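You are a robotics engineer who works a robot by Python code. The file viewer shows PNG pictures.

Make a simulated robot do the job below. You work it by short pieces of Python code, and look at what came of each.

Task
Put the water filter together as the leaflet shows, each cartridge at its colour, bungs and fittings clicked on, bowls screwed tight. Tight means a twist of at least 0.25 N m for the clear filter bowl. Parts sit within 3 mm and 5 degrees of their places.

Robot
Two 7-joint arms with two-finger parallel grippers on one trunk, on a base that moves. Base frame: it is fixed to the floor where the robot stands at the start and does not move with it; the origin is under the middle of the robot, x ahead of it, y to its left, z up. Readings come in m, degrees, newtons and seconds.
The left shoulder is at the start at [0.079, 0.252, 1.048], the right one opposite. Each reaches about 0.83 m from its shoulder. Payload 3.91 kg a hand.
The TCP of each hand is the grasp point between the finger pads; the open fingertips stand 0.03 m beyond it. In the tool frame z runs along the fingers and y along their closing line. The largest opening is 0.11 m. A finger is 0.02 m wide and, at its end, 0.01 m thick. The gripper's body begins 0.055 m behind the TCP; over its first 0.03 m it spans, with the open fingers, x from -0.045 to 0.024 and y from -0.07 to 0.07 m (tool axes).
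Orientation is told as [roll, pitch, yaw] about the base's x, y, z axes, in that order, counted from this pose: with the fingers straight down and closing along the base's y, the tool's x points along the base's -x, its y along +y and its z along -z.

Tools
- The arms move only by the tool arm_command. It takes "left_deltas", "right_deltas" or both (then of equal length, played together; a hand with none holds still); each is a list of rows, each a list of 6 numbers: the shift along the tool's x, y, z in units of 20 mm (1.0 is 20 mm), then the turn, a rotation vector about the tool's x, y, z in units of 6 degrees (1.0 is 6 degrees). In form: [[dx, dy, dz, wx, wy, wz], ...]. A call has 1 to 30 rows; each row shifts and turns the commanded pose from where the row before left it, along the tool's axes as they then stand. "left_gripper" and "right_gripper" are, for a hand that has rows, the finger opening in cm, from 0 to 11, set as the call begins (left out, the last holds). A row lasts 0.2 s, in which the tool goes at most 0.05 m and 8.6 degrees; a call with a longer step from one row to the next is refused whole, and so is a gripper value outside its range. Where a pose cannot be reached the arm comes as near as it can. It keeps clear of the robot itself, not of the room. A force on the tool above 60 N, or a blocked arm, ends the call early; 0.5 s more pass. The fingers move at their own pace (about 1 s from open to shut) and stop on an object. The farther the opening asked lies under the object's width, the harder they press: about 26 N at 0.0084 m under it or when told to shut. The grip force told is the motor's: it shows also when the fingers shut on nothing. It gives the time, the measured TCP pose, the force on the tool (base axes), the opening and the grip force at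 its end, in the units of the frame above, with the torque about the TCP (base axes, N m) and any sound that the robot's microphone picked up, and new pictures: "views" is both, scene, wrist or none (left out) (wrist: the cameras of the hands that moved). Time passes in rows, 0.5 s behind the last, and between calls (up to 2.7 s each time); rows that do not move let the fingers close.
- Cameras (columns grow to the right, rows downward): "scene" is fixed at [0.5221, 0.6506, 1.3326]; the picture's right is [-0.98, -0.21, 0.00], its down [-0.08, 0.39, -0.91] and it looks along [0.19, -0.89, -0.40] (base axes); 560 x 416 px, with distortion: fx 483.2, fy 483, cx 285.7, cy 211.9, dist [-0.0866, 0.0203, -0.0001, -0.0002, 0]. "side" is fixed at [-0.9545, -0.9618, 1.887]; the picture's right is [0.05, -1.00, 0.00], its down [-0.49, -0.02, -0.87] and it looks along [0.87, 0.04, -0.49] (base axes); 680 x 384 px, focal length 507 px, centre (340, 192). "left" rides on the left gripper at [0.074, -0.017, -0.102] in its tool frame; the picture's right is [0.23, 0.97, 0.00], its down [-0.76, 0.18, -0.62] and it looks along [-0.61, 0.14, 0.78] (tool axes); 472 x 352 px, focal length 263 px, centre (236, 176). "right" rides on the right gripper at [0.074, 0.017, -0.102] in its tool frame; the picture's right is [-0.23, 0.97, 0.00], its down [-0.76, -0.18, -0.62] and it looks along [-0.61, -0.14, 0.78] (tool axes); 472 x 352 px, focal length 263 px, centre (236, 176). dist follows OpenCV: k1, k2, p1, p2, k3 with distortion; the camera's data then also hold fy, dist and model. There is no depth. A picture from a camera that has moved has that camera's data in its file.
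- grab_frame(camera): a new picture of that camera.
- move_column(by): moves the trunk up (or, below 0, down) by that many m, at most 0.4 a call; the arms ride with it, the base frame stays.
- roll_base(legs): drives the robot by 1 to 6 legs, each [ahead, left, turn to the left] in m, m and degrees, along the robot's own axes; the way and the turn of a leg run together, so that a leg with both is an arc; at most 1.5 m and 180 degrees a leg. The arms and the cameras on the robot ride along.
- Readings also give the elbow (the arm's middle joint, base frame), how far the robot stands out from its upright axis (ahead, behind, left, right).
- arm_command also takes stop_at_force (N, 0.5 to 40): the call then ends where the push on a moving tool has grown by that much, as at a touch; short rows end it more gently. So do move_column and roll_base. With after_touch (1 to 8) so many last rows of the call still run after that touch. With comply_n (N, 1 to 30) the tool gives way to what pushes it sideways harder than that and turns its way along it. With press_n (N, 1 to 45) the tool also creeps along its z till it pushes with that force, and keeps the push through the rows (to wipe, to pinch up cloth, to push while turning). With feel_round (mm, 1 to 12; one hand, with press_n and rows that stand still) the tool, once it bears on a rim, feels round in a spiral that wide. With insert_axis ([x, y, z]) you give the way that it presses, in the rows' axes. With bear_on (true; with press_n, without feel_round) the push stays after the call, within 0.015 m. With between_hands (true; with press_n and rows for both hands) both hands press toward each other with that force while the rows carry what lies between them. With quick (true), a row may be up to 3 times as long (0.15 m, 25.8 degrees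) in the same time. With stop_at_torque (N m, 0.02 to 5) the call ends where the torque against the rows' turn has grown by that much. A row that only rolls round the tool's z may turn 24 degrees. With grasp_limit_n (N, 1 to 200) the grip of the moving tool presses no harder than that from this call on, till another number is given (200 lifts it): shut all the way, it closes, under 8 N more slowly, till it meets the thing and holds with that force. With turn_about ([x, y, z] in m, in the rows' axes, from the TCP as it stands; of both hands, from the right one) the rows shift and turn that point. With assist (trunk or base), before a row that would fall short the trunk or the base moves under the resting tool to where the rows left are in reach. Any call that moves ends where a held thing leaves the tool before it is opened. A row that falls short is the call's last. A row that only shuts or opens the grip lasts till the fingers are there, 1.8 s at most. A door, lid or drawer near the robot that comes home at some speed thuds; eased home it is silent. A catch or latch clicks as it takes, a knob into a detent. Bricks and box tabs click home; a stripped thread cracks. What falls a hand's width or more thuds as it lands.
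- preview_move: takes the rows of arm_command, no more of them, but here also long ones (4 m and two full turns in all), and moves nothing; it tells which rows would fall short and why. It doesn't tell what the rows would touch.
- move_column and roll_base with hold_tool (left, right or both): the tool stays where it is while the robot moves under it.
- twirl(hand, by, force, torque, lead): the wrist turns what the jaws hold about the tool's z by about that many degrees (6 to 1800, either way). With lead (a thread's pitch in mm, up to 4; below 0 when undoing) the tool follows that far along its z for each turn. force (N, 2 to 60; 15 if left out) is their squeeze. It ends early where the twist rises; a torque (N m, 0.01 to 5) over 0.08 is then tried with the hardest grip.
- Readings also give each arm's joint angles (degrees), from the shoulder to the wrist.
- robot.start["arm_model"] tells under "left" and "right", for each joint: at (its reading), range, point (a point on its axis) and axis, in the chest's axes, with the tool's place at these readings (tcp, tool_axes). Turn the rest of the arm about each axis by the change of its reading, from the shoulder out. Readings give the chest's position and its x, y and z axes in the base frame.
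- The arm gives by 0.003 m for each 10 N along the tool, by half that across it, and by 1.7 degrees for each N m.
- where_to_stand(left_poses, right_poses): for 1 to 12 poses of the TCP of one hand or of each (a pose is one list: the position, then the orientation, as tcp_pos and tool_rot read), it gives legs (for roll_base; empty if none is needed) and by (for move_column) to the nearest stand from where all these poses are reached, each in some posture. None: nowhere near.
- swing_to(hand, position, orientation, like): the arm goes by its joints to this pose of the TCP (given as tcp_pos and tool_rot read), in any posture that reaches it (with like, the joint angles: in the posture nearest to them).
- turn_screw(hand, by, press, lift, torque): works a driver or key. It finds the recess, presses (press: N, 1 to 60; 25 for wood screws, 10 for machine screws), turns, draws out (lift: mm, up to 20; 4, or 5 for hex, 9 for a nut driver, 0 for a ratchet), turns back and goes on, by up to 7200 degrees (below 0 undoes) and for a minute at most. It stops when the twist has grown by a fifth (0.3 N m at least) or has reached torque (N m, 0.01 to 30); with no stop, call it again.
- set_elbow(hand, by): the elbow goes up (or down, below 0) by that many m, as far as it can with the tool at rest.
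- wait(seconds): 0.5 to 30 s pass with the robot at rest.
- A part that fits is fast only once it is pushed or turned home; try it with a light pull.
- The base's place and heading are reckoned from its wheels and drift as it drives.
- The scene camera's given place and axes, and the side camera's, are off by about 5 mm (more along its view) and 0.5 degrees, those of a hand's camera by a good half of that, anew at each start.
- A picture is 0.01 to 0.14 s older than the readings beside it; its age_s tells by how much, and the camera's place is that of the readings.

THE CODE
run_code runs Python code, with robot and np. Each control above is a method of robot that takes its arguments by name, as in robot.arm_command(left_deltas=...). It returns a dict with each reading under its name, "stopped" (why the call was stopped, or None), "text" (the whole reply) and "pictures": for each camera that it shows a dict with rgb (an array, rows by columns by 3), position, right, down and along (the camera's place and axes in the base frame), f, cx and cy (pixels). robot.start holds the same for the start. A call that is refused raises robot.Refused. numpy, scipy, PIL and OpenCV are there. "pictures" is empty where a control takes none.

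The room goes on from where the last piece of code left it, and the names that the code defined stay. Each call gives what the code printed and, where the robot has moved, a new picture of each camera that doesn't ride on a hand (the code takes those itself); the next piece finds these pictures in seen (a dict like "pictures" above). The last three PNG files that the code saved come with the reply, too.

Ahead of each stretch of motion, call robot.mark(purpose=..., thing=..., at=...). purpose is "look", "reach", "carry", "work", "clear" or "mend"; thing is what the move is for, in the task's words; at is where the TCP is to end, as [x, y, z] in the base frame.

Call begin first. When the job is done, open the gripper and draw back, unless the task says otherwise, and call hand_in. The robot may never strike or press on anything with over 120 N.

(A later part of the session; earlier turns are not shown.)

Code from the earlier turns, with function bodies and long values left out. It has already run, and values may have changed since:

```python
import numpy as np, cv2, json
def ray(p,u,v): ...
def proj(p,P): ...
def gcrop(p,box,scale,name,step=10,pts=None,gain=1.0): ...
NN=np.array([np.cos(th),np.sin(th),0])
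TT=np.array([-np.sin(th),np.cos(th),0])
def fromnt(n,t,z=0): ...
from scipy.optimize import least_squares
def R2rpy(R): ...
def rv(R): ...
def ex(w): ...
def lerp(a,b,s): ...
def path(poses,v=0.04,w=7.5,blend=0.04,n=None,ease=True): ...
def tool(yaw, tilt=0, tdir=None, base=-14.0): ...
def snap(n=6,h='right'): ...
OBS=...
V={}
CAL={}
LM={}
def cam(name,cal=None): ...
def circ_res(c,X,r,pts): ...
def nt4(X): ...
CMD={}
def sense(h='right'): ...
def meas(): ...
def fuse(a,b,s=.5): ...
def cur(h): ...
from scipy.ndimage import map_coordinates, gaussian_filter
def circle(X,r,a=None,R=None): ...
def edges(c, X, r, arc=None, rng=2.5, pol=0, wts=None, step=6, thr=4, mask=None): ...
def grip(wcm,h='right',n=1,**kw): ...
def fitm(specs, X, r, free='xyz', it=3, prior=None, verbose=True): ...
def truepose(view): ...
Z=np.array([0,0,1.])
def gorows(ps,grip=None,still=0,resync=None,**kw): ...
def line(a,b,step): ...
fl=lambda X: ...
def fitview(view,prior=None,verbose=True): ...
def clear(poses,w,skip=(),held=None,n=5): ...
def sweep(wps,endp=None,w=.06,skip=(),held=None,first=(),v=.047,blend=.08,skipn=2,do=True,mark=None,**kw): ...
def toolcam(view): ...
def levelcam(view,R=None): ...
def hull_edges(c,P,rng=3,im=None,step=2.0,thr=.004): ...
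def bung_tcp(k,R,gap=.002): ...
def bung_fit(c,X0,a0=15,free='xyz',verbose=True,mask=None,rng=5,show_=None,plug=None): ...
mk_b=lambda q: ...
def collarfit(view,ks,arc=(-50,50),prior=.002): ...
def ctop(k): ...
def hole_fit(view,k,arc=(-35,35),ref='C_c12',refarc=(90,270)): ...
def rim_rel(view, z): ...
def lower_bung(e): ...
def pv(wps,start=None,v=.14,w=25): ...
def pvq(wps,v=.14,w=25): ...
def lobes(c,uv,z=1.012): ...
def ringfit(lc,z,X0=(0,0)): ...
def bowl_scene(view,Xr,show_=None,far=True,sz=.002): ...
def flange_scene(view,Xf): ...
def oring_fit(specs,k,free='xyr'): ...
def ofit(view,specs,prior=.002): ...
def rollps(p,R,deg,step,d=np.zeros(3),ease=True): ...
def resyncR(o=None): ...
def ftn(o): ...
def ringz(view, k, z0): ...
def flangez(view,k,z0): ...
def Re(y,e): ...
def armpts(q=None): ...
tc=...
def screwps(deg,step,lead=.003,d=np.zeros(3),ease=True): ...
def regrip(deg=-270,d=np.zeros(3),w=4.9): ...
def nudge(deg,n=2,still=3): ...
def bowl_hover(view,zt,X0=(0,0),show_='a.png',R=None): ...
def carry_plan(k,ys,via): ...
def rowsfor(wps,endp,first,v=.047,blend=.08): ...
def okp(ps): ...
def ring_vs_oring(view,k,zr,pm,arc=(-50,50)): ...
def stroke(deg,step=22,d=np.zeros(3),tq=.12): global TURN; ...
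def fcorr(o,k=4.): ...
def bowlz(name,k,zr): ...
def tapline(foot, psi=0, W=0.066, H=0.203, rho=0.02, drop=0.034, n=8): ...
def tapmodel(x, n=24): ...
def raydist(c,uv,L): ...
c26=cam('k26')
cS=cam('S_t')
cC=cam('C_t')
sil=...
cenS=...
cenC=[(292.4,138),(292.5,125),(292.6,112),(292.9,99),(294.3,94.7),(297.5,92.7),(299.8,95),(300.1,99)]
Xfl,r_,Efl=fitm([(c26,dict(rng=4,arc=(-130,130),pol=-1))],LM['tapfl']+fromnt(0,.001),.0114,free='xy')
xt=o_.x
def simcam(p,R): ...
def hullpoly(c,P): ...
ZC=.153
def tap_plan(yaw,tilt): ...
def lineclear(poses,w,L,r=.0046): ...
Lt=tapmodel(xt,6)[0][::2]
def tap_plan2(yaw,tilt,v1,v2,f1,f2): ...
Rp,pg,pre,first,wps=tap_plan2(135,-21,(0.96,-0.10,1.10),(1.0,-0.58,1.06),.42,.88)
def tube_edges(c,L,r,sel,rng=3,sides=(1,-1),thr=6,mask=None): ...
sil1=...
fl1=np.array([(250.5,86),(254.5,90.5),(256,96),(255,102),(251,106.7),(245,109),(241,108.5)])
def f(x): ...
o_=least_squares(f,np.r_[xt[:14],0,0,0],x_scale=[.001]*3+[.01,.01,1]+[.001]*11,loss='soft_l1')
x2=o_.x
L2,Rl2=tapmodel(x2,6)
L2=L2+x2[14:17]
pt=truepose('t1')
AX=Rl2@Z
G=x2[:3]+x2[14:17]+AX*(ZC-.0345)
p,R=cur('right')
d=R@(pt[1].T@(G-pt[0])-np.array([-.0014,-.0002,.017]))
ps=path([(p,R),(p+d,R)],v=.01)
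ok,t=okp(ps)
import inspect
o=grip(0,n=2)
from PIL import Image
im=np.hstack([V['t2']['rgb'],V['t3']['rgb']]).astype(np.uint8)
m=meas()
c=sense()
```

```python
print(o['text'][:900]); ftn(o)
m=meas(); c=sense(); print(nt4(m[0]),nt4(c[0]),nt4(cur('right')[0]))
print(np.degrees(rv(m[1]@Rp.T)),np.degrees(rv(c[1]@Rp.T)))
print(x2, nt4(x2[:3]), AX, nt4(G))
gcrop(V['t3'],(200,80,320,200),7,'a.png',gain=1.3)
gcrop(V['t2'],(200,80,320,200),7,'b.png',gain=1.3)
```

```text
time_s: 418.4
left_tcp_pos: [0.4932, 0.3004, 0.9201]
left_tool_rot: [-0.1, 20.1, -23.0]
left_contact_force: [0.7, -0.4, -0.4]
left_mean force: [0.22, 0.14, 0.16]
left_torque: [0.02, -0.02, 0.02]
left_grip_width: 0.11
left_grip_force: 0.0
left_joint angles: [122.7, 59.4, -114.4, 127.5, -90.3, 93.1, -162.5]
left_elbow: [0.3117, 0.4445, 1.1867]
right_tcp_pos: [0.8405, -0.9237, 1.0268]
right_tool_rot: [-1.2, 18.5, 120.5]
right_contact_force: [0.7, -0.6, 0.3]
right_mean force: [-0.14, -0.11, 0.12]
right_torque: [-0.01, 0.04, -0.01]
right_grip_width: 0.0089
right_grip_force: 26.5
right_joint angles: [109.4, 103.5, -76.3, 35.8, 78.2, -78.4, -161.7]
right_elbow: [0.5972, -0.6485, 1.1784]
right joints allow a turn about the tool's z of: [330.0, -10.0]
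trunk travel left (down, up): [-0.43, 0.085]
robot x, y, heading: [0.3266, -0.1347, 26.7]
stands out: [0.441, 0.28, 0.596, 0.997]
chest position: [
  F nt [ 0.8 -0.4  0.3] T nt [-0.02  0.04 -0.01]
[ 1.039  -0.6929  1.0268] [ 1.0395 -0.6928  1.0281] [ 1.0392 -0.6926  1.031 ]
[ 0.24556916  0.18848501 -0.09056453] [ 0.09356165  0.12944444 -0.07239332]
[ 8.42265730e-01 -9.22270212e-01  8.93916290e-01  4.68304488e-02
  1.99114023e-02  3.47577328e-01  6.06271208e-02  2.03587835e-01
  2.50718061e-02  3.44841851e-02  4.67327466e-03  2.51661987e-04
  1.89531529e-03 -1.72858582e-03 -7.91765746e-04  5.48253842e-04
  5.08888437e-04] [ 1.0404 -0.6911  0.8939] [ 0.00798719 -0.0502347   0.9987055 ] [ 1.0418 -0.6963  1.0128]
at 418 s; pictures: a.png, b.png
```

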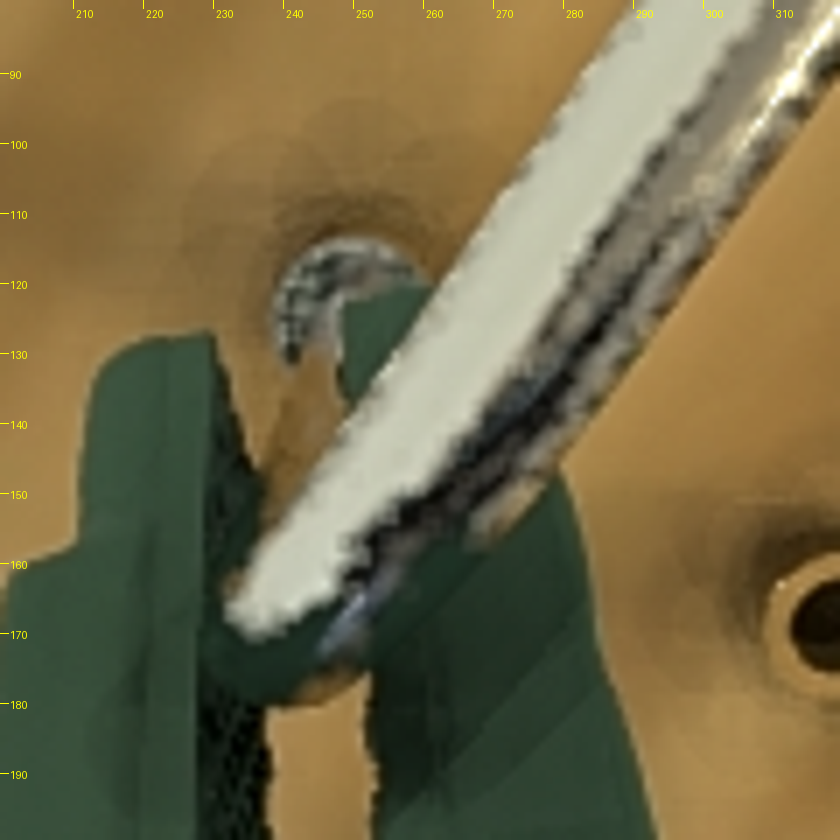

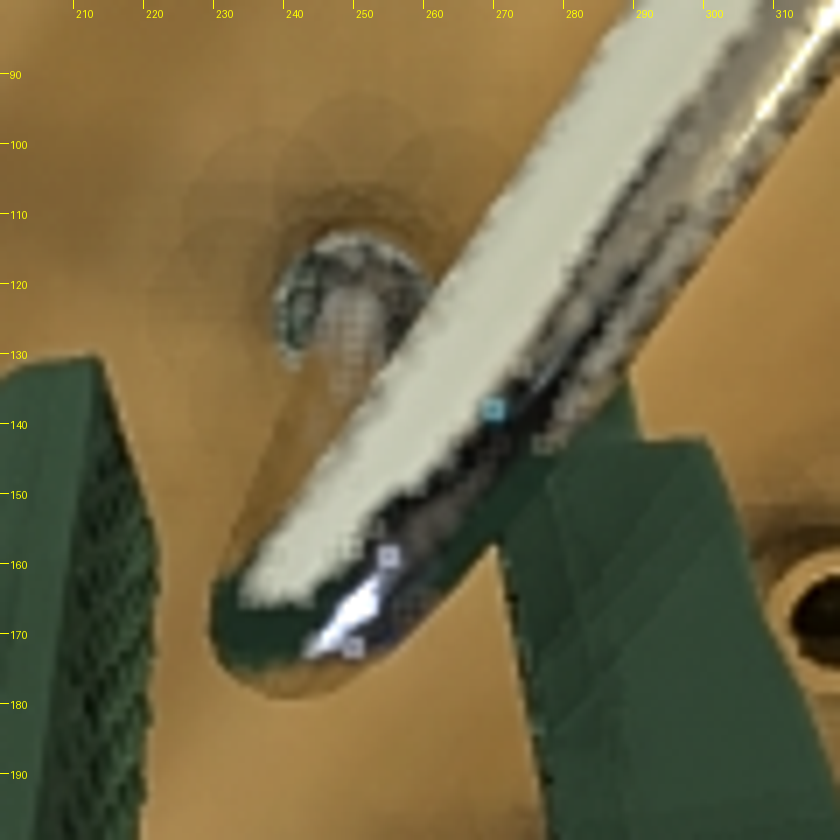

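```python
print([k for k in CAL if k.startswith('vt')], [k for k in V if k.startswith('t')])
print((CAL.get('vt2',np.zeros(6))*1000).round(2),(CAL.get('vt1',np.zeros(6))*1000).round(2))
p2,R2t=truepose('t2'); print(nt4(p2),np.degrees(rv(R2t@Rp.T)))
c2=cam('t2')
print(proj(c2,x2[:3]))
L_,Rl_=tapmodel(x2); print(np.abs(L_-L2).max(), np.abs(Rl_-Rl2).max())
Lt=(L2-p2)@R2t
FLt=R2t.T@(x2[:3]-p2); AXt=R2t.T@(Rl2@Z); Ut=R2t.T@(Rl2@ex(Z*np.radians(x2[5]))@(-TT))
print('flange',FLt,'axis',AXt,'spout',Ut)
FBt=FLt-AXt*.0345
print('foot base',FBt)
for s in (.14,.15,.153,.16): print(s,FBt+AXt*s)
tc=toolcam('t3')
gcrop(V['t3'],(190,0,370,200),4.5,'a.png',pts=np.vstack([proj(tc,Lt[::3]),proj(tc,np.array([FLt+.0114*(np.cos(a)*Ut+np.sin(a)*np.cross(AXt,Ut)) for a in np.linspace(0,6.28,30)]))]),gain=1.2)
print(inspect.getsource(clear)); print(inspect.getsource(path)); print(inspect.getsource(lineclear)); print(list(OBS.keys()))
```

```text
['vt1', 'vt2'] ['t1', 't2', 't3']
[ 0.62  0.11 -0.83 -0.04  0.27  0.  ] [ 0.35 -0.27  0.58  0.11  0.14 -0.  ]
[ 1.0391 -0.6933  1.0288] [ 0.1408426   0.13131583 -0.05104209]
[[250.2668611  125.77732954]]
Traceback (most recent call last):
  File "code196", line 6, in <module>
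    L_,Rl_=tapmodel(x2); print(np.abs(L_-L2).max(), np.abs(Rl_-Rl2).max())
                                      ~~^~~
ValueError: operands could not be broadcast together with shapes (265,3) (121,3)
at 418 s; pictures: none, as the robot has not moved
```

```python
L_,Rl_=tapmodel(x2); print(np.abs(L_[[0,-1]]-L2[[0,-1]]).max(), np.abs(Rl_-Rl2).max())
Lt=(L2-p2)@R2t
FLt=R2t.T@(x2[:3]-p2); AXt=R2t.T@(Rl2@Z); Ut=R2t.T@(Rl2@ex(Z*np.radians(x2[5]))@(-TT))
print('flange',FLt,'axis',AXt,'spout',Ut)
FBt=FLt-AXt*.0345
print('foot base',FBt)
for s in (.14,.15,.153,.16): print(s,FBt+AXt*s)
tc=toolcam('t3')
gcrop(V['t3'],(190,0,370,200),4.5,'a.png',pts=np.vstack([proj(tc,Lt[::2]),proj(tc,np.array([FLt+.0114*(np.cos(a)*Ut+np.sin(a)*np.cross(AXt,Ut)) for a in np.linspace(0,6.28,30)]))]),gain=1.2)
print(list(OBS.keys()))
```

```text
0.0007917657461210537 0.0
flange [-0.04373277  0.00018143  0.12765843] axis [ 3.63711446e-01 -7.93157070e-04 -9.31511328e-01] spout [0.66342878 0.70219019 0.2584399 ]
foot base [-0.05628081  0.0002088   0.15979557]
0.14 [-5.36120766e-03  9.77537920e-05  2.93839807e-02]
0.15 [-1.72409319e-03  8.98222213e-05  2.00688674e-02]
0.153 [-6.32958852e-04  8.74427501e-05  1.72743335e-02]
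0.16 [1.91302127e-03 8.18906506e-05 1.07537542e-02]
['tap', 'tap2', 'tap3', 'jar', 'potato', 'garlic', 's1', 's2', 's3', 'redm', 'bluem', 'bluem2', 'c1', 'c2', 'c3', 'c1b', 'c2b', 'c3b', 'k1', 'k1k', 'k2', 'k2k', 'k3', 'k3k']
at 418 s; pictures: a.png
```

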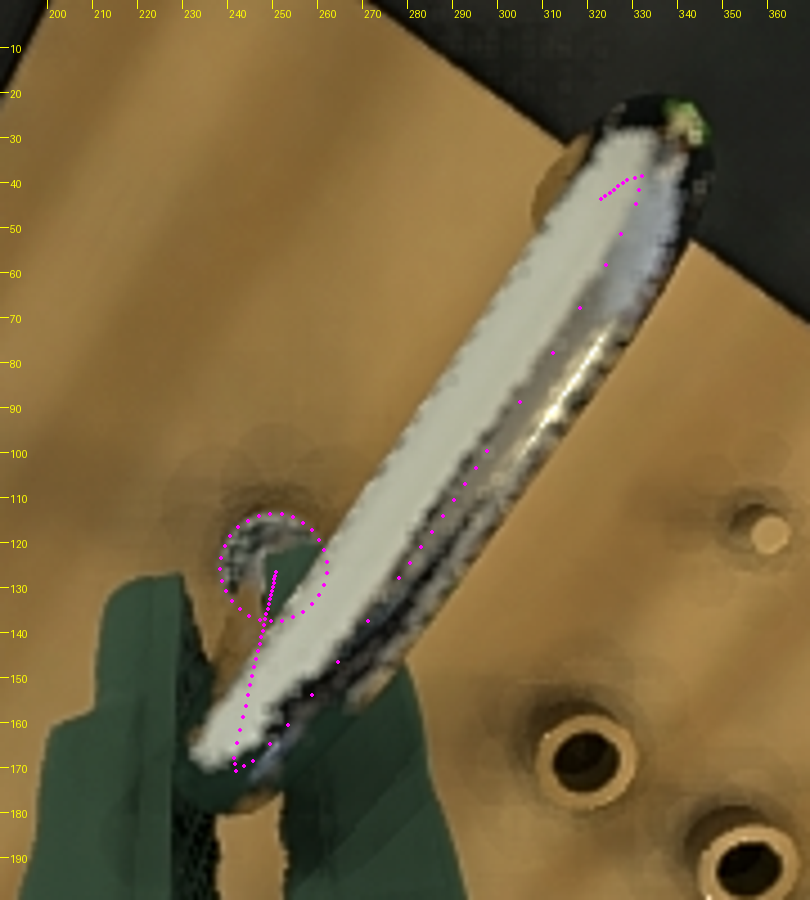

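```python
for k in('tap','tap2','tap3'): OBS.pop(k,None)
print({k:np.round(v,3).tolist() for k,v in OBS.items()})
def tapR(AXt,Ut,psi=3.54):
    U=ex(Z*np.radians(psi))@(-TT); u=Ut-AXt*(AXt@Ut); u/=np.linalg.norm(u)
    return np.c_[U,np.cross(Z,U),Z]@np.c_[u,np.cross(AXt,u),AXt].T
RT=tapR(AXt,Ut); print(R2rpy(RT),np.degrees(rv(RT@tool(138,-21).T)))
GS=LM['greyspot'].copy(); print(nt4(GS))
PH=GS+Z*.023-RT@FBt; print('hover',nt4(PH))
f=fuse(meas(),sense()); CMD['right']=(f[0],Rp)
p0=f[0]
held=np.vstack([Lt[::4]]+[FBt+AXt*s+.0115*(np.cos(a)*Ut+np.sin(a)*np.cross(AXt,Ut)) for s in(0,.017,.0345) for a in np.linspace(0,6.28,12)])
first=line((p0,Rp),(p0+AX*.012,Rp),.012)+[(p0+AX*.028,Rp)]
def R_(s): return lerp((p0,Rp),(p0,RT),s)[1]
PA=PH+fromnt(.012,-.024,0)+Z*.012
wps=[(fromnt(1.025,-.61,1.085),R_(.3)),(fromnt(1.01,-.13,1.115),R_(.8)),(fromnt(.87,.055,1.11),RT),(PA,RT)]
ps=list(first)+path([first[-1]]+wps,v=.047,blend=.08)
print(len(ps),okp(ps))
print(clear(path([first[-1]]+wps,v=.012,blend=.08),.009,held=held,n=8))
for q in ps: print(nt4(q[0]),end=' ')
for name,P in(('A',PA),('H',PH)):
    c=simcam(P,RT); print(name,proj(c,GS),proj(c,GS+Z*.017),proj(c,P+RT@FLt),proj(c,P+RT@FBt))
```

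```text
{'jar': [1.006, -0.14, 0.035, 0.905], 'potato': [0.76, -0.897, 0.045, 0.905], 'garlic': [1.0, -0.92, 0.06, 0.935], 's1': [0.741, 0.352, 0.033, 0.915], 's2': [0.747, 0.255, 0.033, 0.915], 's3': [0.753, 0.158, 0.033, 0.915], 'redm': [0.813, 0.204, 0.013, 0.928], 'bluem': [0.805, 0.308, 0.012, 0.929], 'bluem2': [0.826, 0.309, 0.01, 0.927], 'c1': [0.741, 0.352, 0.025, 1.006], 'c2': [0.747, 0.255, 0.025, 1.006], 'c3': [0.753, 0.158, 0.025, 1.006], 'c1b': [0.741, 0.352, 0.015, 1.017], 'c2b': [0.747, 0.255, 0.015, 1.017], 'c3b': [0.753, 0.158, 0.015, 1.017], 'k1': [0.741, 0.352, 0.039, 1.036], 'k1k': [0.741, 0.352, 0.021, 1.053], 'k2': [0.747, 0.255, 0.039, 1.036], 'k2k': [0.747, 0.255, 0.021, 1.053], 'k3': [0.753, 0.158, 0.039, 1.036], 'k3k': [0.753, 0.158, 0.021, 1.053]}
[-4.87858174e-02  2.13283044e+01  1.24125263e+02] [-0.24649405 -0.22157241  0.14287597]
[0.8225 0.1339 0.8911]
hover [0.8183 0.1377 1.0835]
22 (True, 'every row is in reach')
[(('held', 'board'), 0.0307), (('held', 'jar'), 0.0376), (('held', 'k3'), 0.0441), (('held', 's3'), 0.0513), (('finger', 'k3'), 0.0568), (('held', 'c3'), 0.0581), (('held', 'k3k'), 0.0621), (('finger', 'k3k'), 0.0659)]
[ 1.0395 -0.6934  1.0395] [ 1.0398 -0.6942  1.0554] [ 1.0356 -0.6705  1.0638] [ 1.0288 -0.6269  1.0774] [ 1.0249 -0.5815  1.0853] [ 1.0227 -0.5355  1.0896] [ 1.0212 -0.4893  1.0925] [ 1.0198 -0.4432  1.0954] [ 1.0183 -0.397   1.0983] [ 1.0169 -0.3509  1.1012] [ 1.0155 -0.3047  1.1041] [ 1.014  -0.2586  1.107 ] [ 1.0126 -0.2124  1.1098] [ 1.0075 -0.1666  1.1123] [ 0.9941 -0.1224  1.1135] [ 0.9725 -0.0816  1.1136] [ 0.9451 -0.0443  1.1127] [ 0.9172 -0.0074  1.1117] [0.8895 0.0296 1.11  ] [0.8623 0.0668 1.1061] [0.8404 0.0987 1.0992] [0.8303 0.1137 1.0955] A [[248.07055326 140.24064968]] [[247.5088147  142.77882006]]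 [[250.2668611  125.77732954]] [[251.2575676  121.81956226]]
H [[251.8011699  119.64792883]] [[251.40720517 121.22177605]] [[250.2668611  125.77732954]] [[251.2575676  121.81956226]]
at 418 s; pictures: scene, side
```

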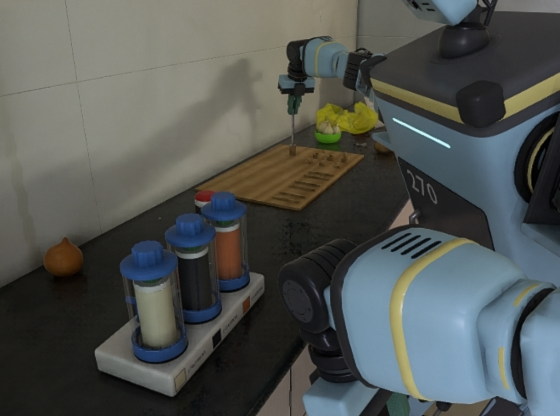

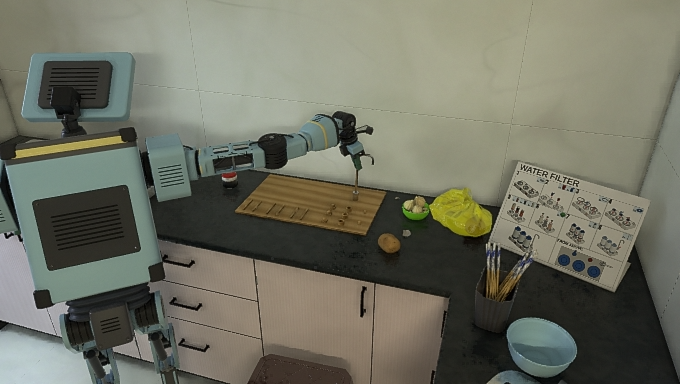

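```python
first=[(p0+AX*.008,Rp),(p0+AX*.02,Rp),(p0+AX*.035,Rp)]
PH5=PH+Z*.005
wps=[(fromnt(1.025,-.61,1.09),R_(.3)),(fromnt(1.01,-.13,1.115),R_(.8)),(fromnt(.86,.07,1.112),RT),(PH5+fromnt(.002,-.003,0)+Z*.005,RT)]
o=sweep(wps,(PH5,RT),w=.009,held=held,first=first,mark=('carry','tap',GS-RT@FBt))
print(o['stopped'],o.get('right_grip_width'),[l for l in o['text'].split('\n') if 'sound' in l.lower()])
V['t4']=snap()
tc=toolcam('t4')
Image.fromarray(V['t4']['rgb'].astype(np.uint8)).resize((944,704),Image.LANCZOS).save('a.png')
gcrop(V['t4'],(215,85,295,165),10,'b.png',gain=1.2)
```

```text
clear [(('held', 'k3'), 0.0233), (('held', 's3'), 0.0296), (('finger', 'k3'), 0.0331), (('held', 'c3'), 0.0373), (('held', 'jar'), 0.038)]
26 every row is in reach
right t 424.0 pos [0.8245, -0.0643, 1.0913] rot [-0.2, 21.0, 124.1] F [0.0, 0.0, 0.4] T [0.02, -0.01, -0.02] w 0.0089 gf 25.9 q [140.2, 26.2, -106.8, 101.5, 103.0, -100.3, -27.3] stopped: None
  >> right joints allow a turn about the tool's z of: [210.0, -140.0]
  rows 26 read-cmd [-2.4 -0.6  2.8] [ 0.24  0.1  -0.01] nt [0.8159 0.1371 1.0912]
None 0.0089 []
at 424 s; pictures: scene, side, a.png, b.png
```

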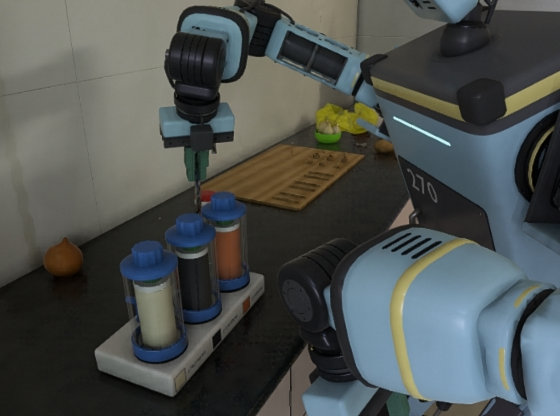

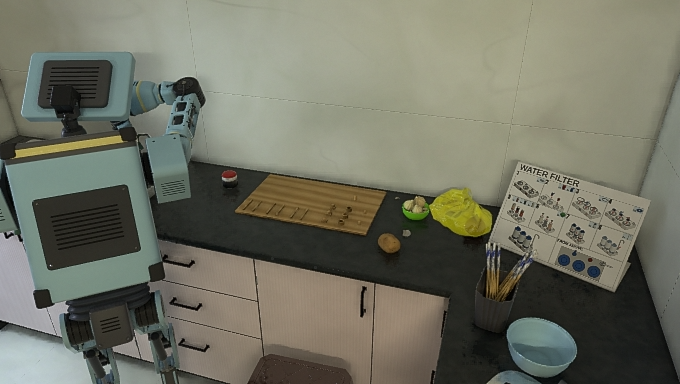

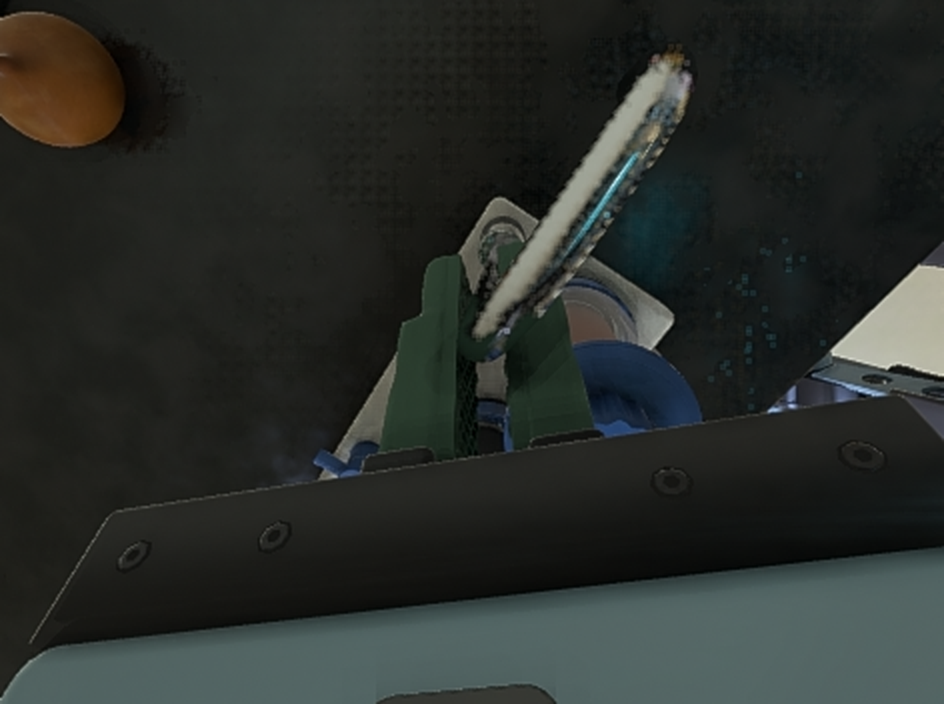

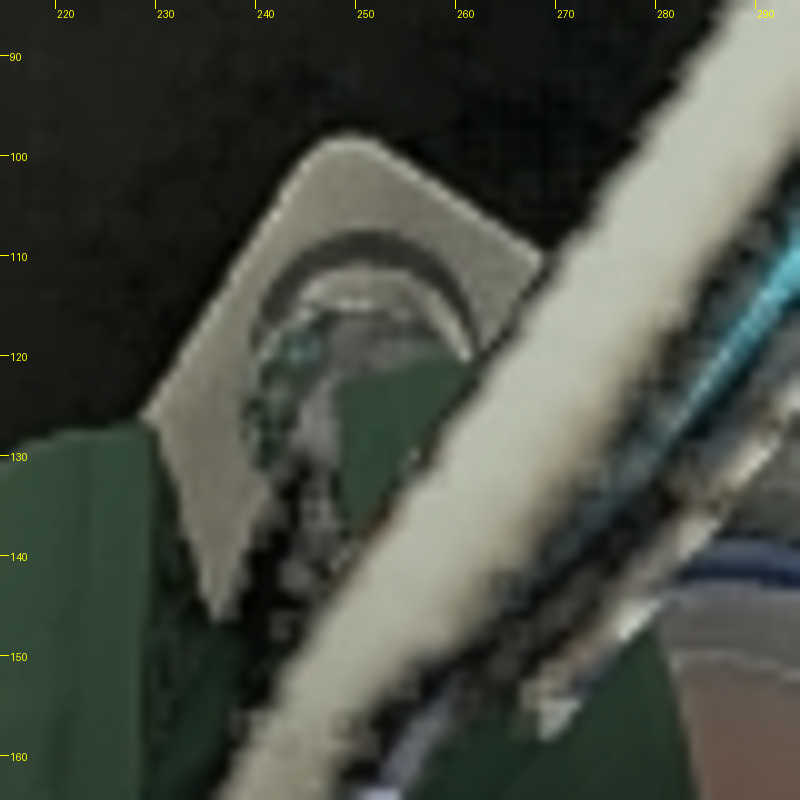

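```python
V['t4']=snap(12)
f=fuse(meas(),sense()); Rn=f[1]
c=levelcam('t4',Rn)   # camera with TCP at origin, base axes
zt=f[0][2]
Xs=GS-f[0]; Xf=Rn@FBt
up=lambda q: q[1]<121 and q[0]<262
def arcedges(c,X,r,a0,a1,pol,rng=2,step=5):
    E=edges(c,X,r,rng=rng,pol=pol,step=step,thr=3)
    q=proj(c,X)[0]; a=np.degrees(np.arctan2(-(E[:,1]-q[1]),E[:,0]-q[0])); return E[(a>a0)&(a<a1)]
def fitxy(c,X,r,a0,a1,pol,fr=False):
    X=X.copy()
    for k in range(3):
        E=arcedges(c,X,r,a0,a1,pol,rng=2 if k==0 else 1.5)
        o_=least_squares(lambda x:circ_res(c,np.r_[x[:2],X[2]],x[2] if fr else r,E),np.r_[X[:2],r],x_scale=.001,loss='cauchy',f_scale=.3)
        X[:2]=o_.x[:2]
        if fr: r=o_.x[2]
    print('  ',nt4(X),round(r,5),len(E),np.median(np.abs(o_.fun)).round(2),proj(c,X).round(2)); return X,r,E
print('pred spot',nt4(Xs),proj(c,Xs),'foot',nt4(Xf),proj(c,Xf))
A=fitxy(c,Xs,.0133,10,175,1); A2=fitxy(c,Xs,.0133,10,175,1,True)
B=fitxy(c,Xf,.0114,20,165,-1); B2=fitxy(c,Xf,.0114,20,165,-1,True)
gcrop(V['t4'],(230,95,275,140),18,'b.png',step=5,gain=1.3,pts=np.vstack([A[2],B[2]]))
gcrop(V['t4'],(230,95,275,140),18,'a.png',step=5,gain=1.3)
```

```text
pred spot [ 0.0066 -0.0032 -0.2001] [[250.07078338 117.43097577]] foot [ 0.0037 -0.0032 -0.1693] [[251.2575676  121.81956226]]
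   [ 0.0046 -0.0024 -0.2001] 0.0133 34 0.04 [[250.96 119.04]]
   [ 0.0044 -0.0022 -0.2001] 0.01349 33 0.06 [[250.98 119.24]]
   [ 0.0039 -0.0032 -0.1693] 0.0114 29 0.09 [[251.1  121.78]]
   [ 0.0041 -0.0035 -0.1693] 0.01105 29 0.08 [[251.18 121.41]]
at 424 s; pictures: b.png, a.png
```

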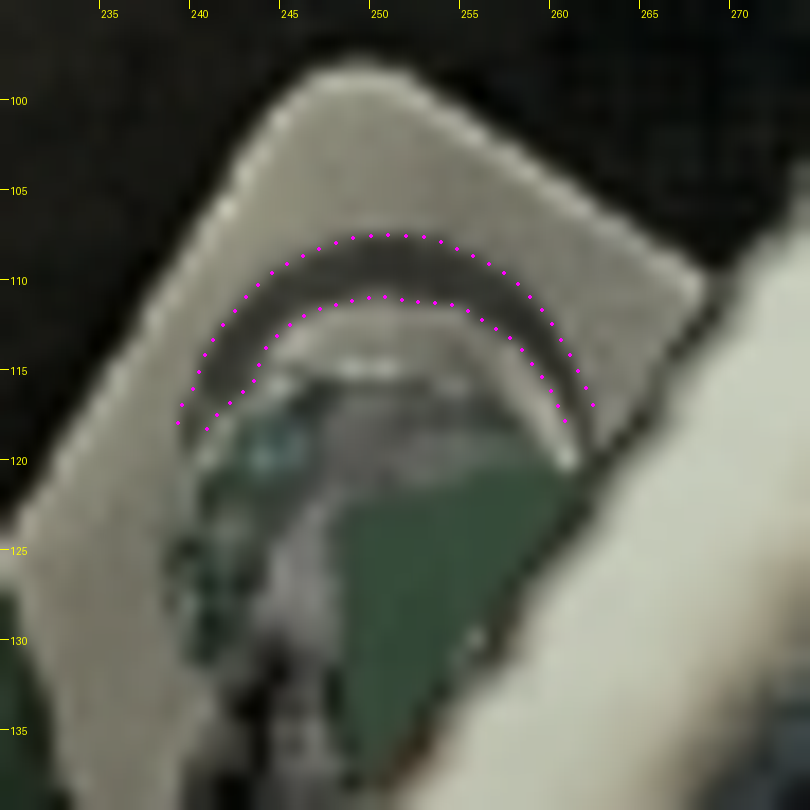

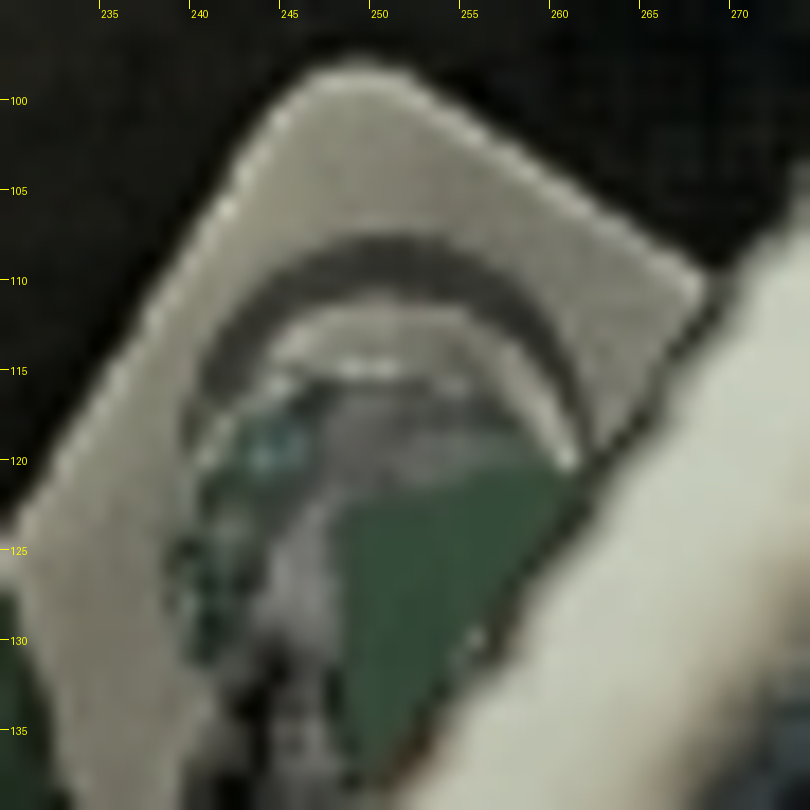

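```python
def lineedge(c,a,b,rng=3,n=20):
    a=np.array(a,float);b=np.array(b,float); t=(b-a)/np.linalg.norm(b-a); nn=np.array([-t[1],t[0]]); s=np.arange(-rng-1,rng+1.01,.25); im=c['rgb'].astype(float).mean(2); out=[]
    for q in np.linspace(a,b,n):
        prof=sum(map_coordinates(im,[(q+k*t+s[:,None]*nn)[:,1],(q+k*t+s[:,None]*nn)[:,0]],order=1) for k in(-1,0,1))/3
        m=np.abs(gaussian_filter(prof,2.4,order=1,mode='nearest')); m[:4]=m[-4:]=-1; j=int(np.argmax(m))
        if 4<j<len(s)-5: out.append(q+nn*(s[j]+.25*(m[j-1]-m[j+1])/(2*(m[j-1]-2*m[j]+m[j+1]))))
    return np.array(out)
def onz(c,pts,z):
    out=[]
    for u,v in pts:
        o_,d=ray(c,u,v); out.append(o_+d*(z-o_[2])/d[2])
    return np.array(out)
El=np.vstack([lineedge(c,(231,123),(243,103),n=10),lineedge(c,(170,222),(195,181),n=16)])
Ee=np.vstack([lineedge(c,(255,101),(266,108.5),n=8),lineedge(c,(298,131),(332,154),n=14)])
for E in(El,Ee):
    W=onz(c,E,Xs[2]); P=np.c_[W@NN,W@TT]; u,s,vt=np.linalg.svd(P-P.mean(0)); d=vt[0]
    print(len(E),d,np.degrees(np.arctan2(d[1],d[0])),s[1]/np.sqrt(len(E)))
U=Rn@Ut; print('spout',nt4(U),np.degrees(np.arctan2(U@TT,U@NN)),'axis',nt4(Rn@AXt))
tc=toolcam('t4')
gcrop(V['t4'],(150,0,370,250),4,'a.png',pts=np.vstack([proj(tc,Lt[::2]),El,Ee]),gain=1.5)
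# change of the arch between the pick and now
Et=tube_edges(tc,Lt,.0047,range(60,100),rng=3); print(len(Et),np.round((raydist(tc,Et,Lt)-.0047)*1000,1))
```

```text
26 [-0.06430616  0.99793022] 93.68701552895955 6.269476110080097e-05
22 [-0.99794862 -0.06401997] -176.32941589760128 9.794478738675208e-05
spout [ 0.0616 -0.9981 -0.0038] -86.46614521289781 axis [ 0.0028 -0.0036  1.    ]
73 [-2.5 -0.3 -2.7 -1.  -2.8 -3.4 -3.5 -4.4 -4.  -2.7 -0.8 -1.4 -0.9  0.4
 -0.9  0.4 -0.6  0.3 -0.8  0.3 -0.8  0.3 -0.9  0.4 -0.8  0.4 -0.7  0.3
 -0.8  0.5 -0.8  0.7 -0.8  0.4 -0.7  0.5 -0.8  0.6 -0.9  0.5 -0.8  0.4
 -0.7  0.5 -0.8  0.6 -0.9  0.5 -0.8  0.4 -0.7  0.6 -0.9  0.6  0.4 -0.6
  0.3  0.3 -0.8  0.4 -0.3  0.4 -0.3  0.2 -0.3  0.1 -0.3 -0.2 -0.1 -1.2
 -0.  -1.9 -0.4]
at 424 s; pictures: a.png
```

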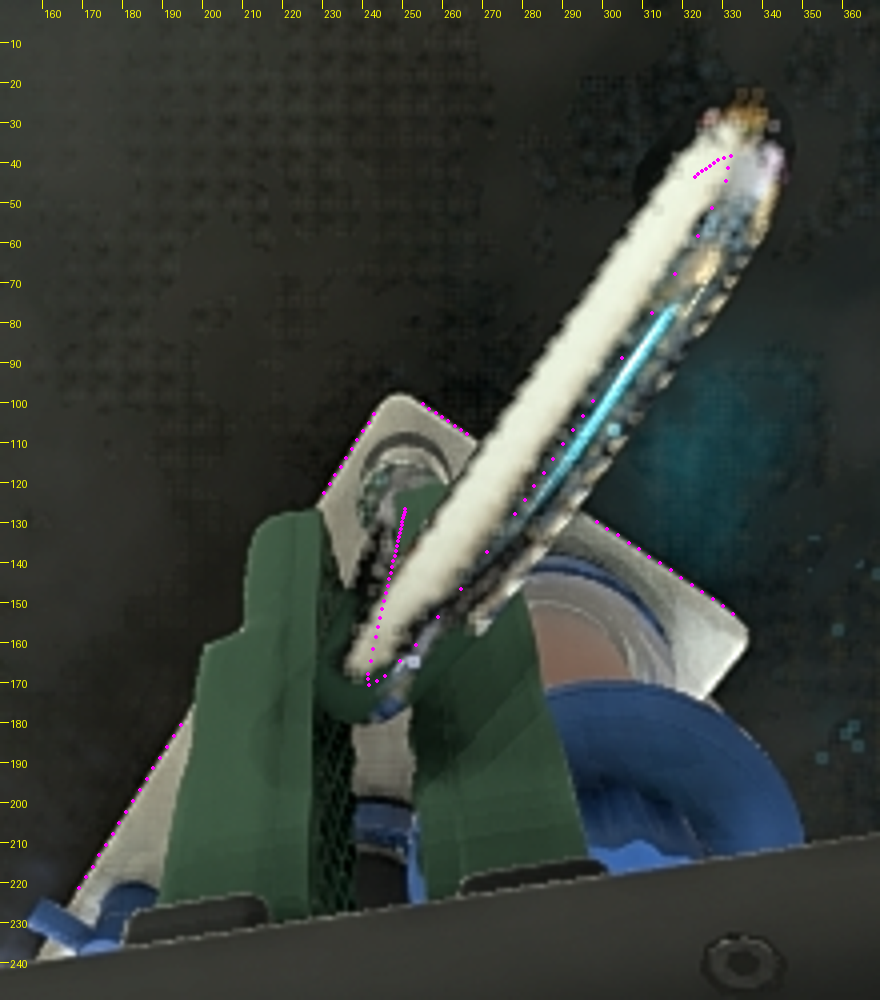

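```python
p,R=cur('right'); d=A[0]-B[0]; d[2]=0; print(nt4(d))
a=(p+d-Z*.009,R); b=(p+d-Z*.033,R)
ps=line((p,R),a,.005)+line(a,b,.003)
robot.mark(purpose='carry',thing='tap',at=fl(f[0]+d-Z*.031))
o=gorows(ps,stop_at_force=4); ftn(o); print([l for l in o['text'].split('\n') if 'sound' in l.lower()])
V['t5']=snap(8)
f5=fuse(meas(),sense()); print('foot base',nt4(f5[0]+f5[1]@FBt))
gcrop(V['t5'],(215,85,295,165),10,'b.png',gain=1.2)
```

```text
[0.0007 0.0008 0.    ]
right t 426.8 pos [0.8259, -0.0652, 1.0624] rot [-0.3, 21.0, 124.0] F [-0.2, -0.8, -0.7] T [0.07, -0.07, 0.02] w 0.0089 gf 25.7 q [138.8, 26.1, -109.0, 103.0, 101.2, -97.3, -25.8] stopped: stopped in row 10 (right hand): the force on the tool changed by as much as was asked; the commanded pose now lies on the row's line, as far along as the tool got
  >> right joints allow a turn about the tool's z of: [210.0, -140.0]
  >> heard: snap
  >> stopped in row 10 (right hand): the force on the tool changed by as much as was asked; the commanded pose now lies on the row's line, as far along as the tool got
  rows 10 read-cmd [-1.7 -1.8  6.4] [ 0.35 -0.06 -0.06] nt [0.8173 0.1367 1.0619]
  F nt [-0.  -0.8 -0.7] T nt [ 0.08 -0.05  0.02]
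[]
foot base [0.8214 0.1339 0.8925]
at 427 s; pictures: scene, side, b.png
```

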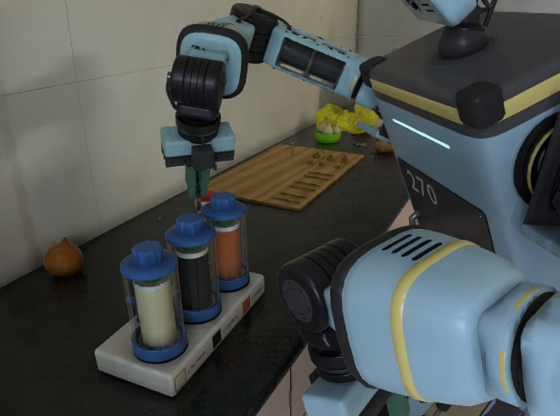

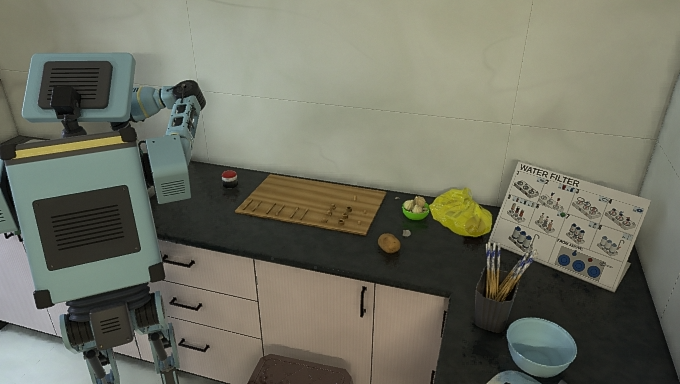

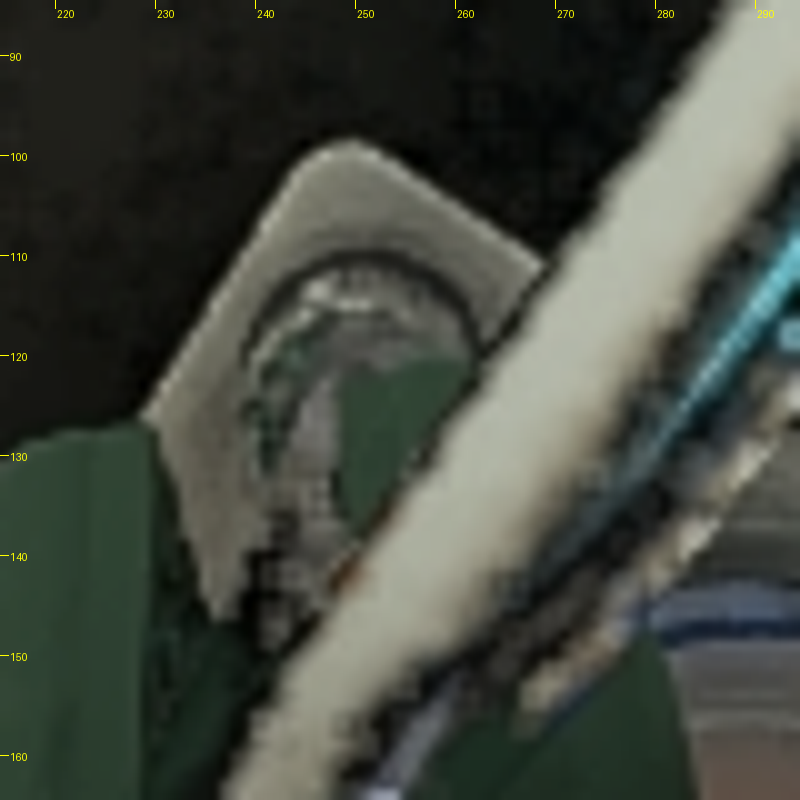

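```python
p,R=cur('right')
robot.mark(purpose='work',thing='tap',at=fl(p+Z*.002))
o=gorows(line((p,R),(p+Z*.002,R),.001),still=2); ftn(o); print(o.get('right_mean force'))
V['t6']=snap(8)
f6=fuse(meas(),sense()); print('foot base',nt4(f6[0]+f6[1]@FBt))
im=np.hstack([V[k]['rgb'][85:165,215:295] for k in('t5','t6')]).astype(np.uint8)
Image.fromarray(im).resize((1440,720),Image.BICUBIC).save('b.png')
```

```text
right t 427.6 pos [0.8261, -0.0653, 1.0624] rot [-0.3, 21.0, 124.0] F [-5.2, -0.5, -9.1] T [0.08, -0.06, -0.04] w 0.0089 gf 26.3 q [138.8, 26.2, -109.0, 103.0, 101.2, -97.3, -25.9] stopped: None
  >> right joints allow a turn about the tool's z of: [210.0, -140.0]
  rows 4 read-cmd [ 0.2 -0.  -2. ] [ 0.35 -0.02 -0.06] nt [0.8174 0.1367 1.0619]
  F nt [-4.9 -1.7 -9.1] T nt [ 0.09 -0.04 -0.04]
[-2.64, 0.33, -8.66]
foot base [0.8214 0.1339 0.8925]
at 428 s; pictures: scene, side, b.png
```

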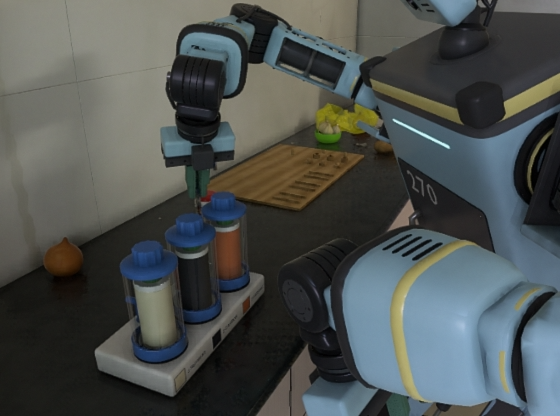

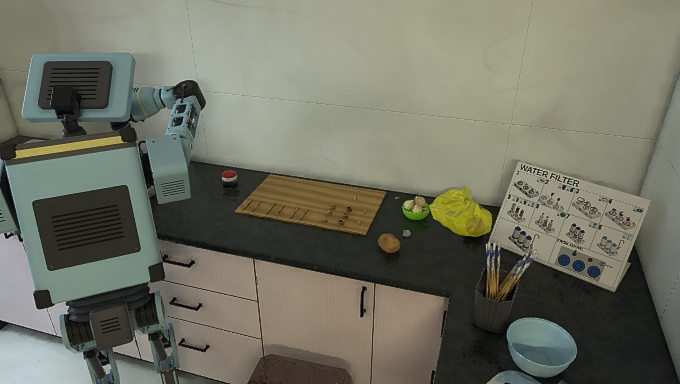

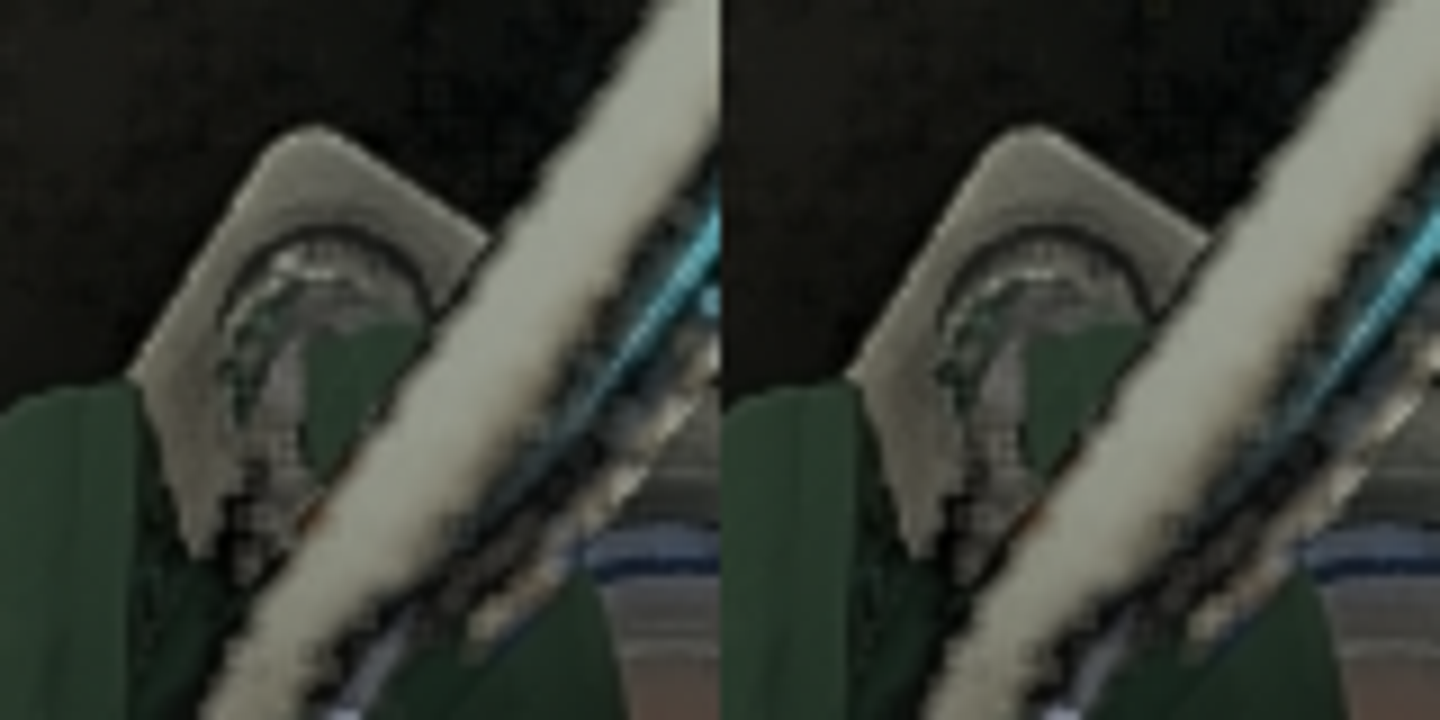

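```python
pt=f6[0]+fromnt(.001,0,0); R=cur('right')[1]
Lw=pt+tapmodel(x2)[0].dot(np.eye(3))*0  # placeholder
Ld=(tapmodel(x2)[0]+(L2[0]-tapmodel(x2)[0][0])-p2)@R2t
Lw=pt+Ld@f6[1].T
print(nt4(Lw[0]),nt4(Lw[-1]),Lw[:,2].max())
bk=-(R@np.array([1.,0,0])); bk[2]=0; bk/=np.linalg.norm(bk); print('back',nt4(bk),'tool -z',nt4(-R[:,2]))
for w in(.026,.03,.036):
  for ang in(20,35,45,55):
    dd=bk*np.sin(np.radians(ang))+Z*np.cos(np.radians(ang))
    P=[(pt+dd*s,R) for s in np.linspace(0,.12,25)]
    print(w,ang,lineclear(P,w,Lw),clear(P,w,n=2))
```

```text
[0.8215 0.134  0.9275] [0.8254 0.0727 1.0613] 1.0959541471580607
back [-0.7446  0.6675  0.    ] tool -z [-0.2714  0.2421  0.9315]
0.026 20 {'finger': 0.0057, 'body': 0.0263, 'cam': 0.0634, 'wrist': 0.0914} [(('finger', 'k3'), 0.0208), (('finger', 'k3k'), 0.0311)]
0.026 35 {'finger': 0.0061, 'body': 0.0263, 'cam': 0.0634, 'wrist': 0.0914} [(('finger', 'k3'), 0.0174), (('finger', 'k3k'), 0.0225)]
0.026 45 {'finger': 0.0061, 'body': 0.0263, 'cam': 0.0634, 'wrist': 0.0914} [(('finger', 'k3'), 0.0138), (('finger', 'k3k'), 0.0146)]
0.026 55 {'finger': 0.0061, 'body': 0.0263, 'cam': 0.0634, 'wrist': 0.0914} [(('finger', 'k3k'), 0.006), (('finger', 'k3'), 0.0095)]
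0.03 20 {'finger': 0.0074, 'body': 0.0263, 'cam': 0.0634, 'wrist': 0.0914} [(('finger', 'k3'), 0.0208), (('finger', 'k3k'), 0.0311)]
0.03 35 {'finger': 0.0077, 'body': 0.0263, 'cam': 0.0634, 'wrist': 0.0914} [(('finger', 'k3'), 0.0173), (('finger', 'k3k'), 0.0223)]
0.03 45 {'finger': 0.0077, 'body': 0.0263, 'cam': 0.0634, 'wrist': 0.0914} [(('finger', 'k3'), 0.0137), (('finger', 'k3k'), 0.0145)]
0.03 55 {'finger': 0.0077, 'body': 0.0263, 'cam': 0.0634, 'wrist': 0.0914} [(('finger', 'k3k'), 0.0058), (('finger', 'k3'), 0.0093)]
0.036 20 {'finger': 0.0097, 'body': 0.0263, 'cam': 0.0634, 'wrist': 0.0914} [(('finger', 'k3'), 0.0208), (('finger', 'k3k'), 0.0311)]
0.036 35 {'finger': 0.0102, 'body': 0.0263, 'cam': 0.0634, 'wrist': 0.0914} [(('finger', 'k3'), 0.0172), (('finger', 'k3k'), 0.0222)]
0.036 45 {'finger': 0.0102, 'body': 0.0263, 'cam': 0.0634, 'wrist': 0.0914} [(('finger', 'k3'), 0.0136), (('finger', 'k3k'), 0.0144)]
0.036 55 {'finger': 0.0102, 'body': 0.0263, 'cam': 0.0634, 'wrist': 0.0914} [(('finger', 'k3k'), 0.0057), (('finger', 'k3'), 0.0093)]
at 428 s; pictures: none, as the robot has not moved
```

```python
p,R=cur('right')
dd=bk*np.sin(np.radians(30))+Z*np.cos(np.radians(30))
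pe=p+dd*.17
ps=[(p+dd*.005,R),(p+dd*.016,R)]+path([(p+dd*.016,R),(pe,R)],v=.035)
ok,t=okp(ps); print(ok,t,nt4(pe))
if ok:
    robot.mark(purpose='clear',thing='tap',at=fl(pe))
    o=grip(3.6); ftn(o)
    V['t7']=snap(6)
    if o['right_grip_width']>.033 and not o['stopped']:
        o=gorows(ps); ftn(o)
        V['t8']=snap(10)
        im=np.hstack([V[k]['rgb'] for k in('t7','t8')]).astype(float)
        Image.fromarray(np.clip(im*1.3,0,255).astype(np.uint8)).resize((1888,704),Image.LANCZOS).save('a.png')
```

```text
True every row is in reach [0.754  0.1935 1.2111]
right t 428.8 pos [0.8261, -0.0652, 1.0625] rot [-0.3, 21.0, 124.0] F [-0.3, 0.6, -0.2] T [-0.04, 0.02, 0.02] w 0.0358 gf 0.1 q [138.7, 26.1, -108.9, 103.0, 101.1, -97.4, -25.9] stopped: None
  >> right joints allow a turn about the tool's z of: [210.0, -140.0]
  F nt [-0.4  0.5 -0.2] T nt [-0.04  0.01  0.02]
right t 430.9 pos [0.7789, 0.0043, 1.2116] rot [-0.2, 21.0, 124.1] F [0.4, 1.5, 0.3] T [0.01, 0.07, -0.03] w 0.0358 gf 0.0 q [151.7, 11.3, -102.7, 83.4, 116.6, -109.0, -31.0] stopped: None
  >> right joints allow a turn about the tool's z of: [210.0, -140.0]
  rows 8 read-cmd [ 1.  -0.5  1. ] [ 0.24  0.06 -0.06] nt [0.755  0.193  1.2121]
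  F nt [0.  1.6 0.3] T nt [-0.01  0.07 -0.03]
at 431 s; pictures: scene, side, a.png
```

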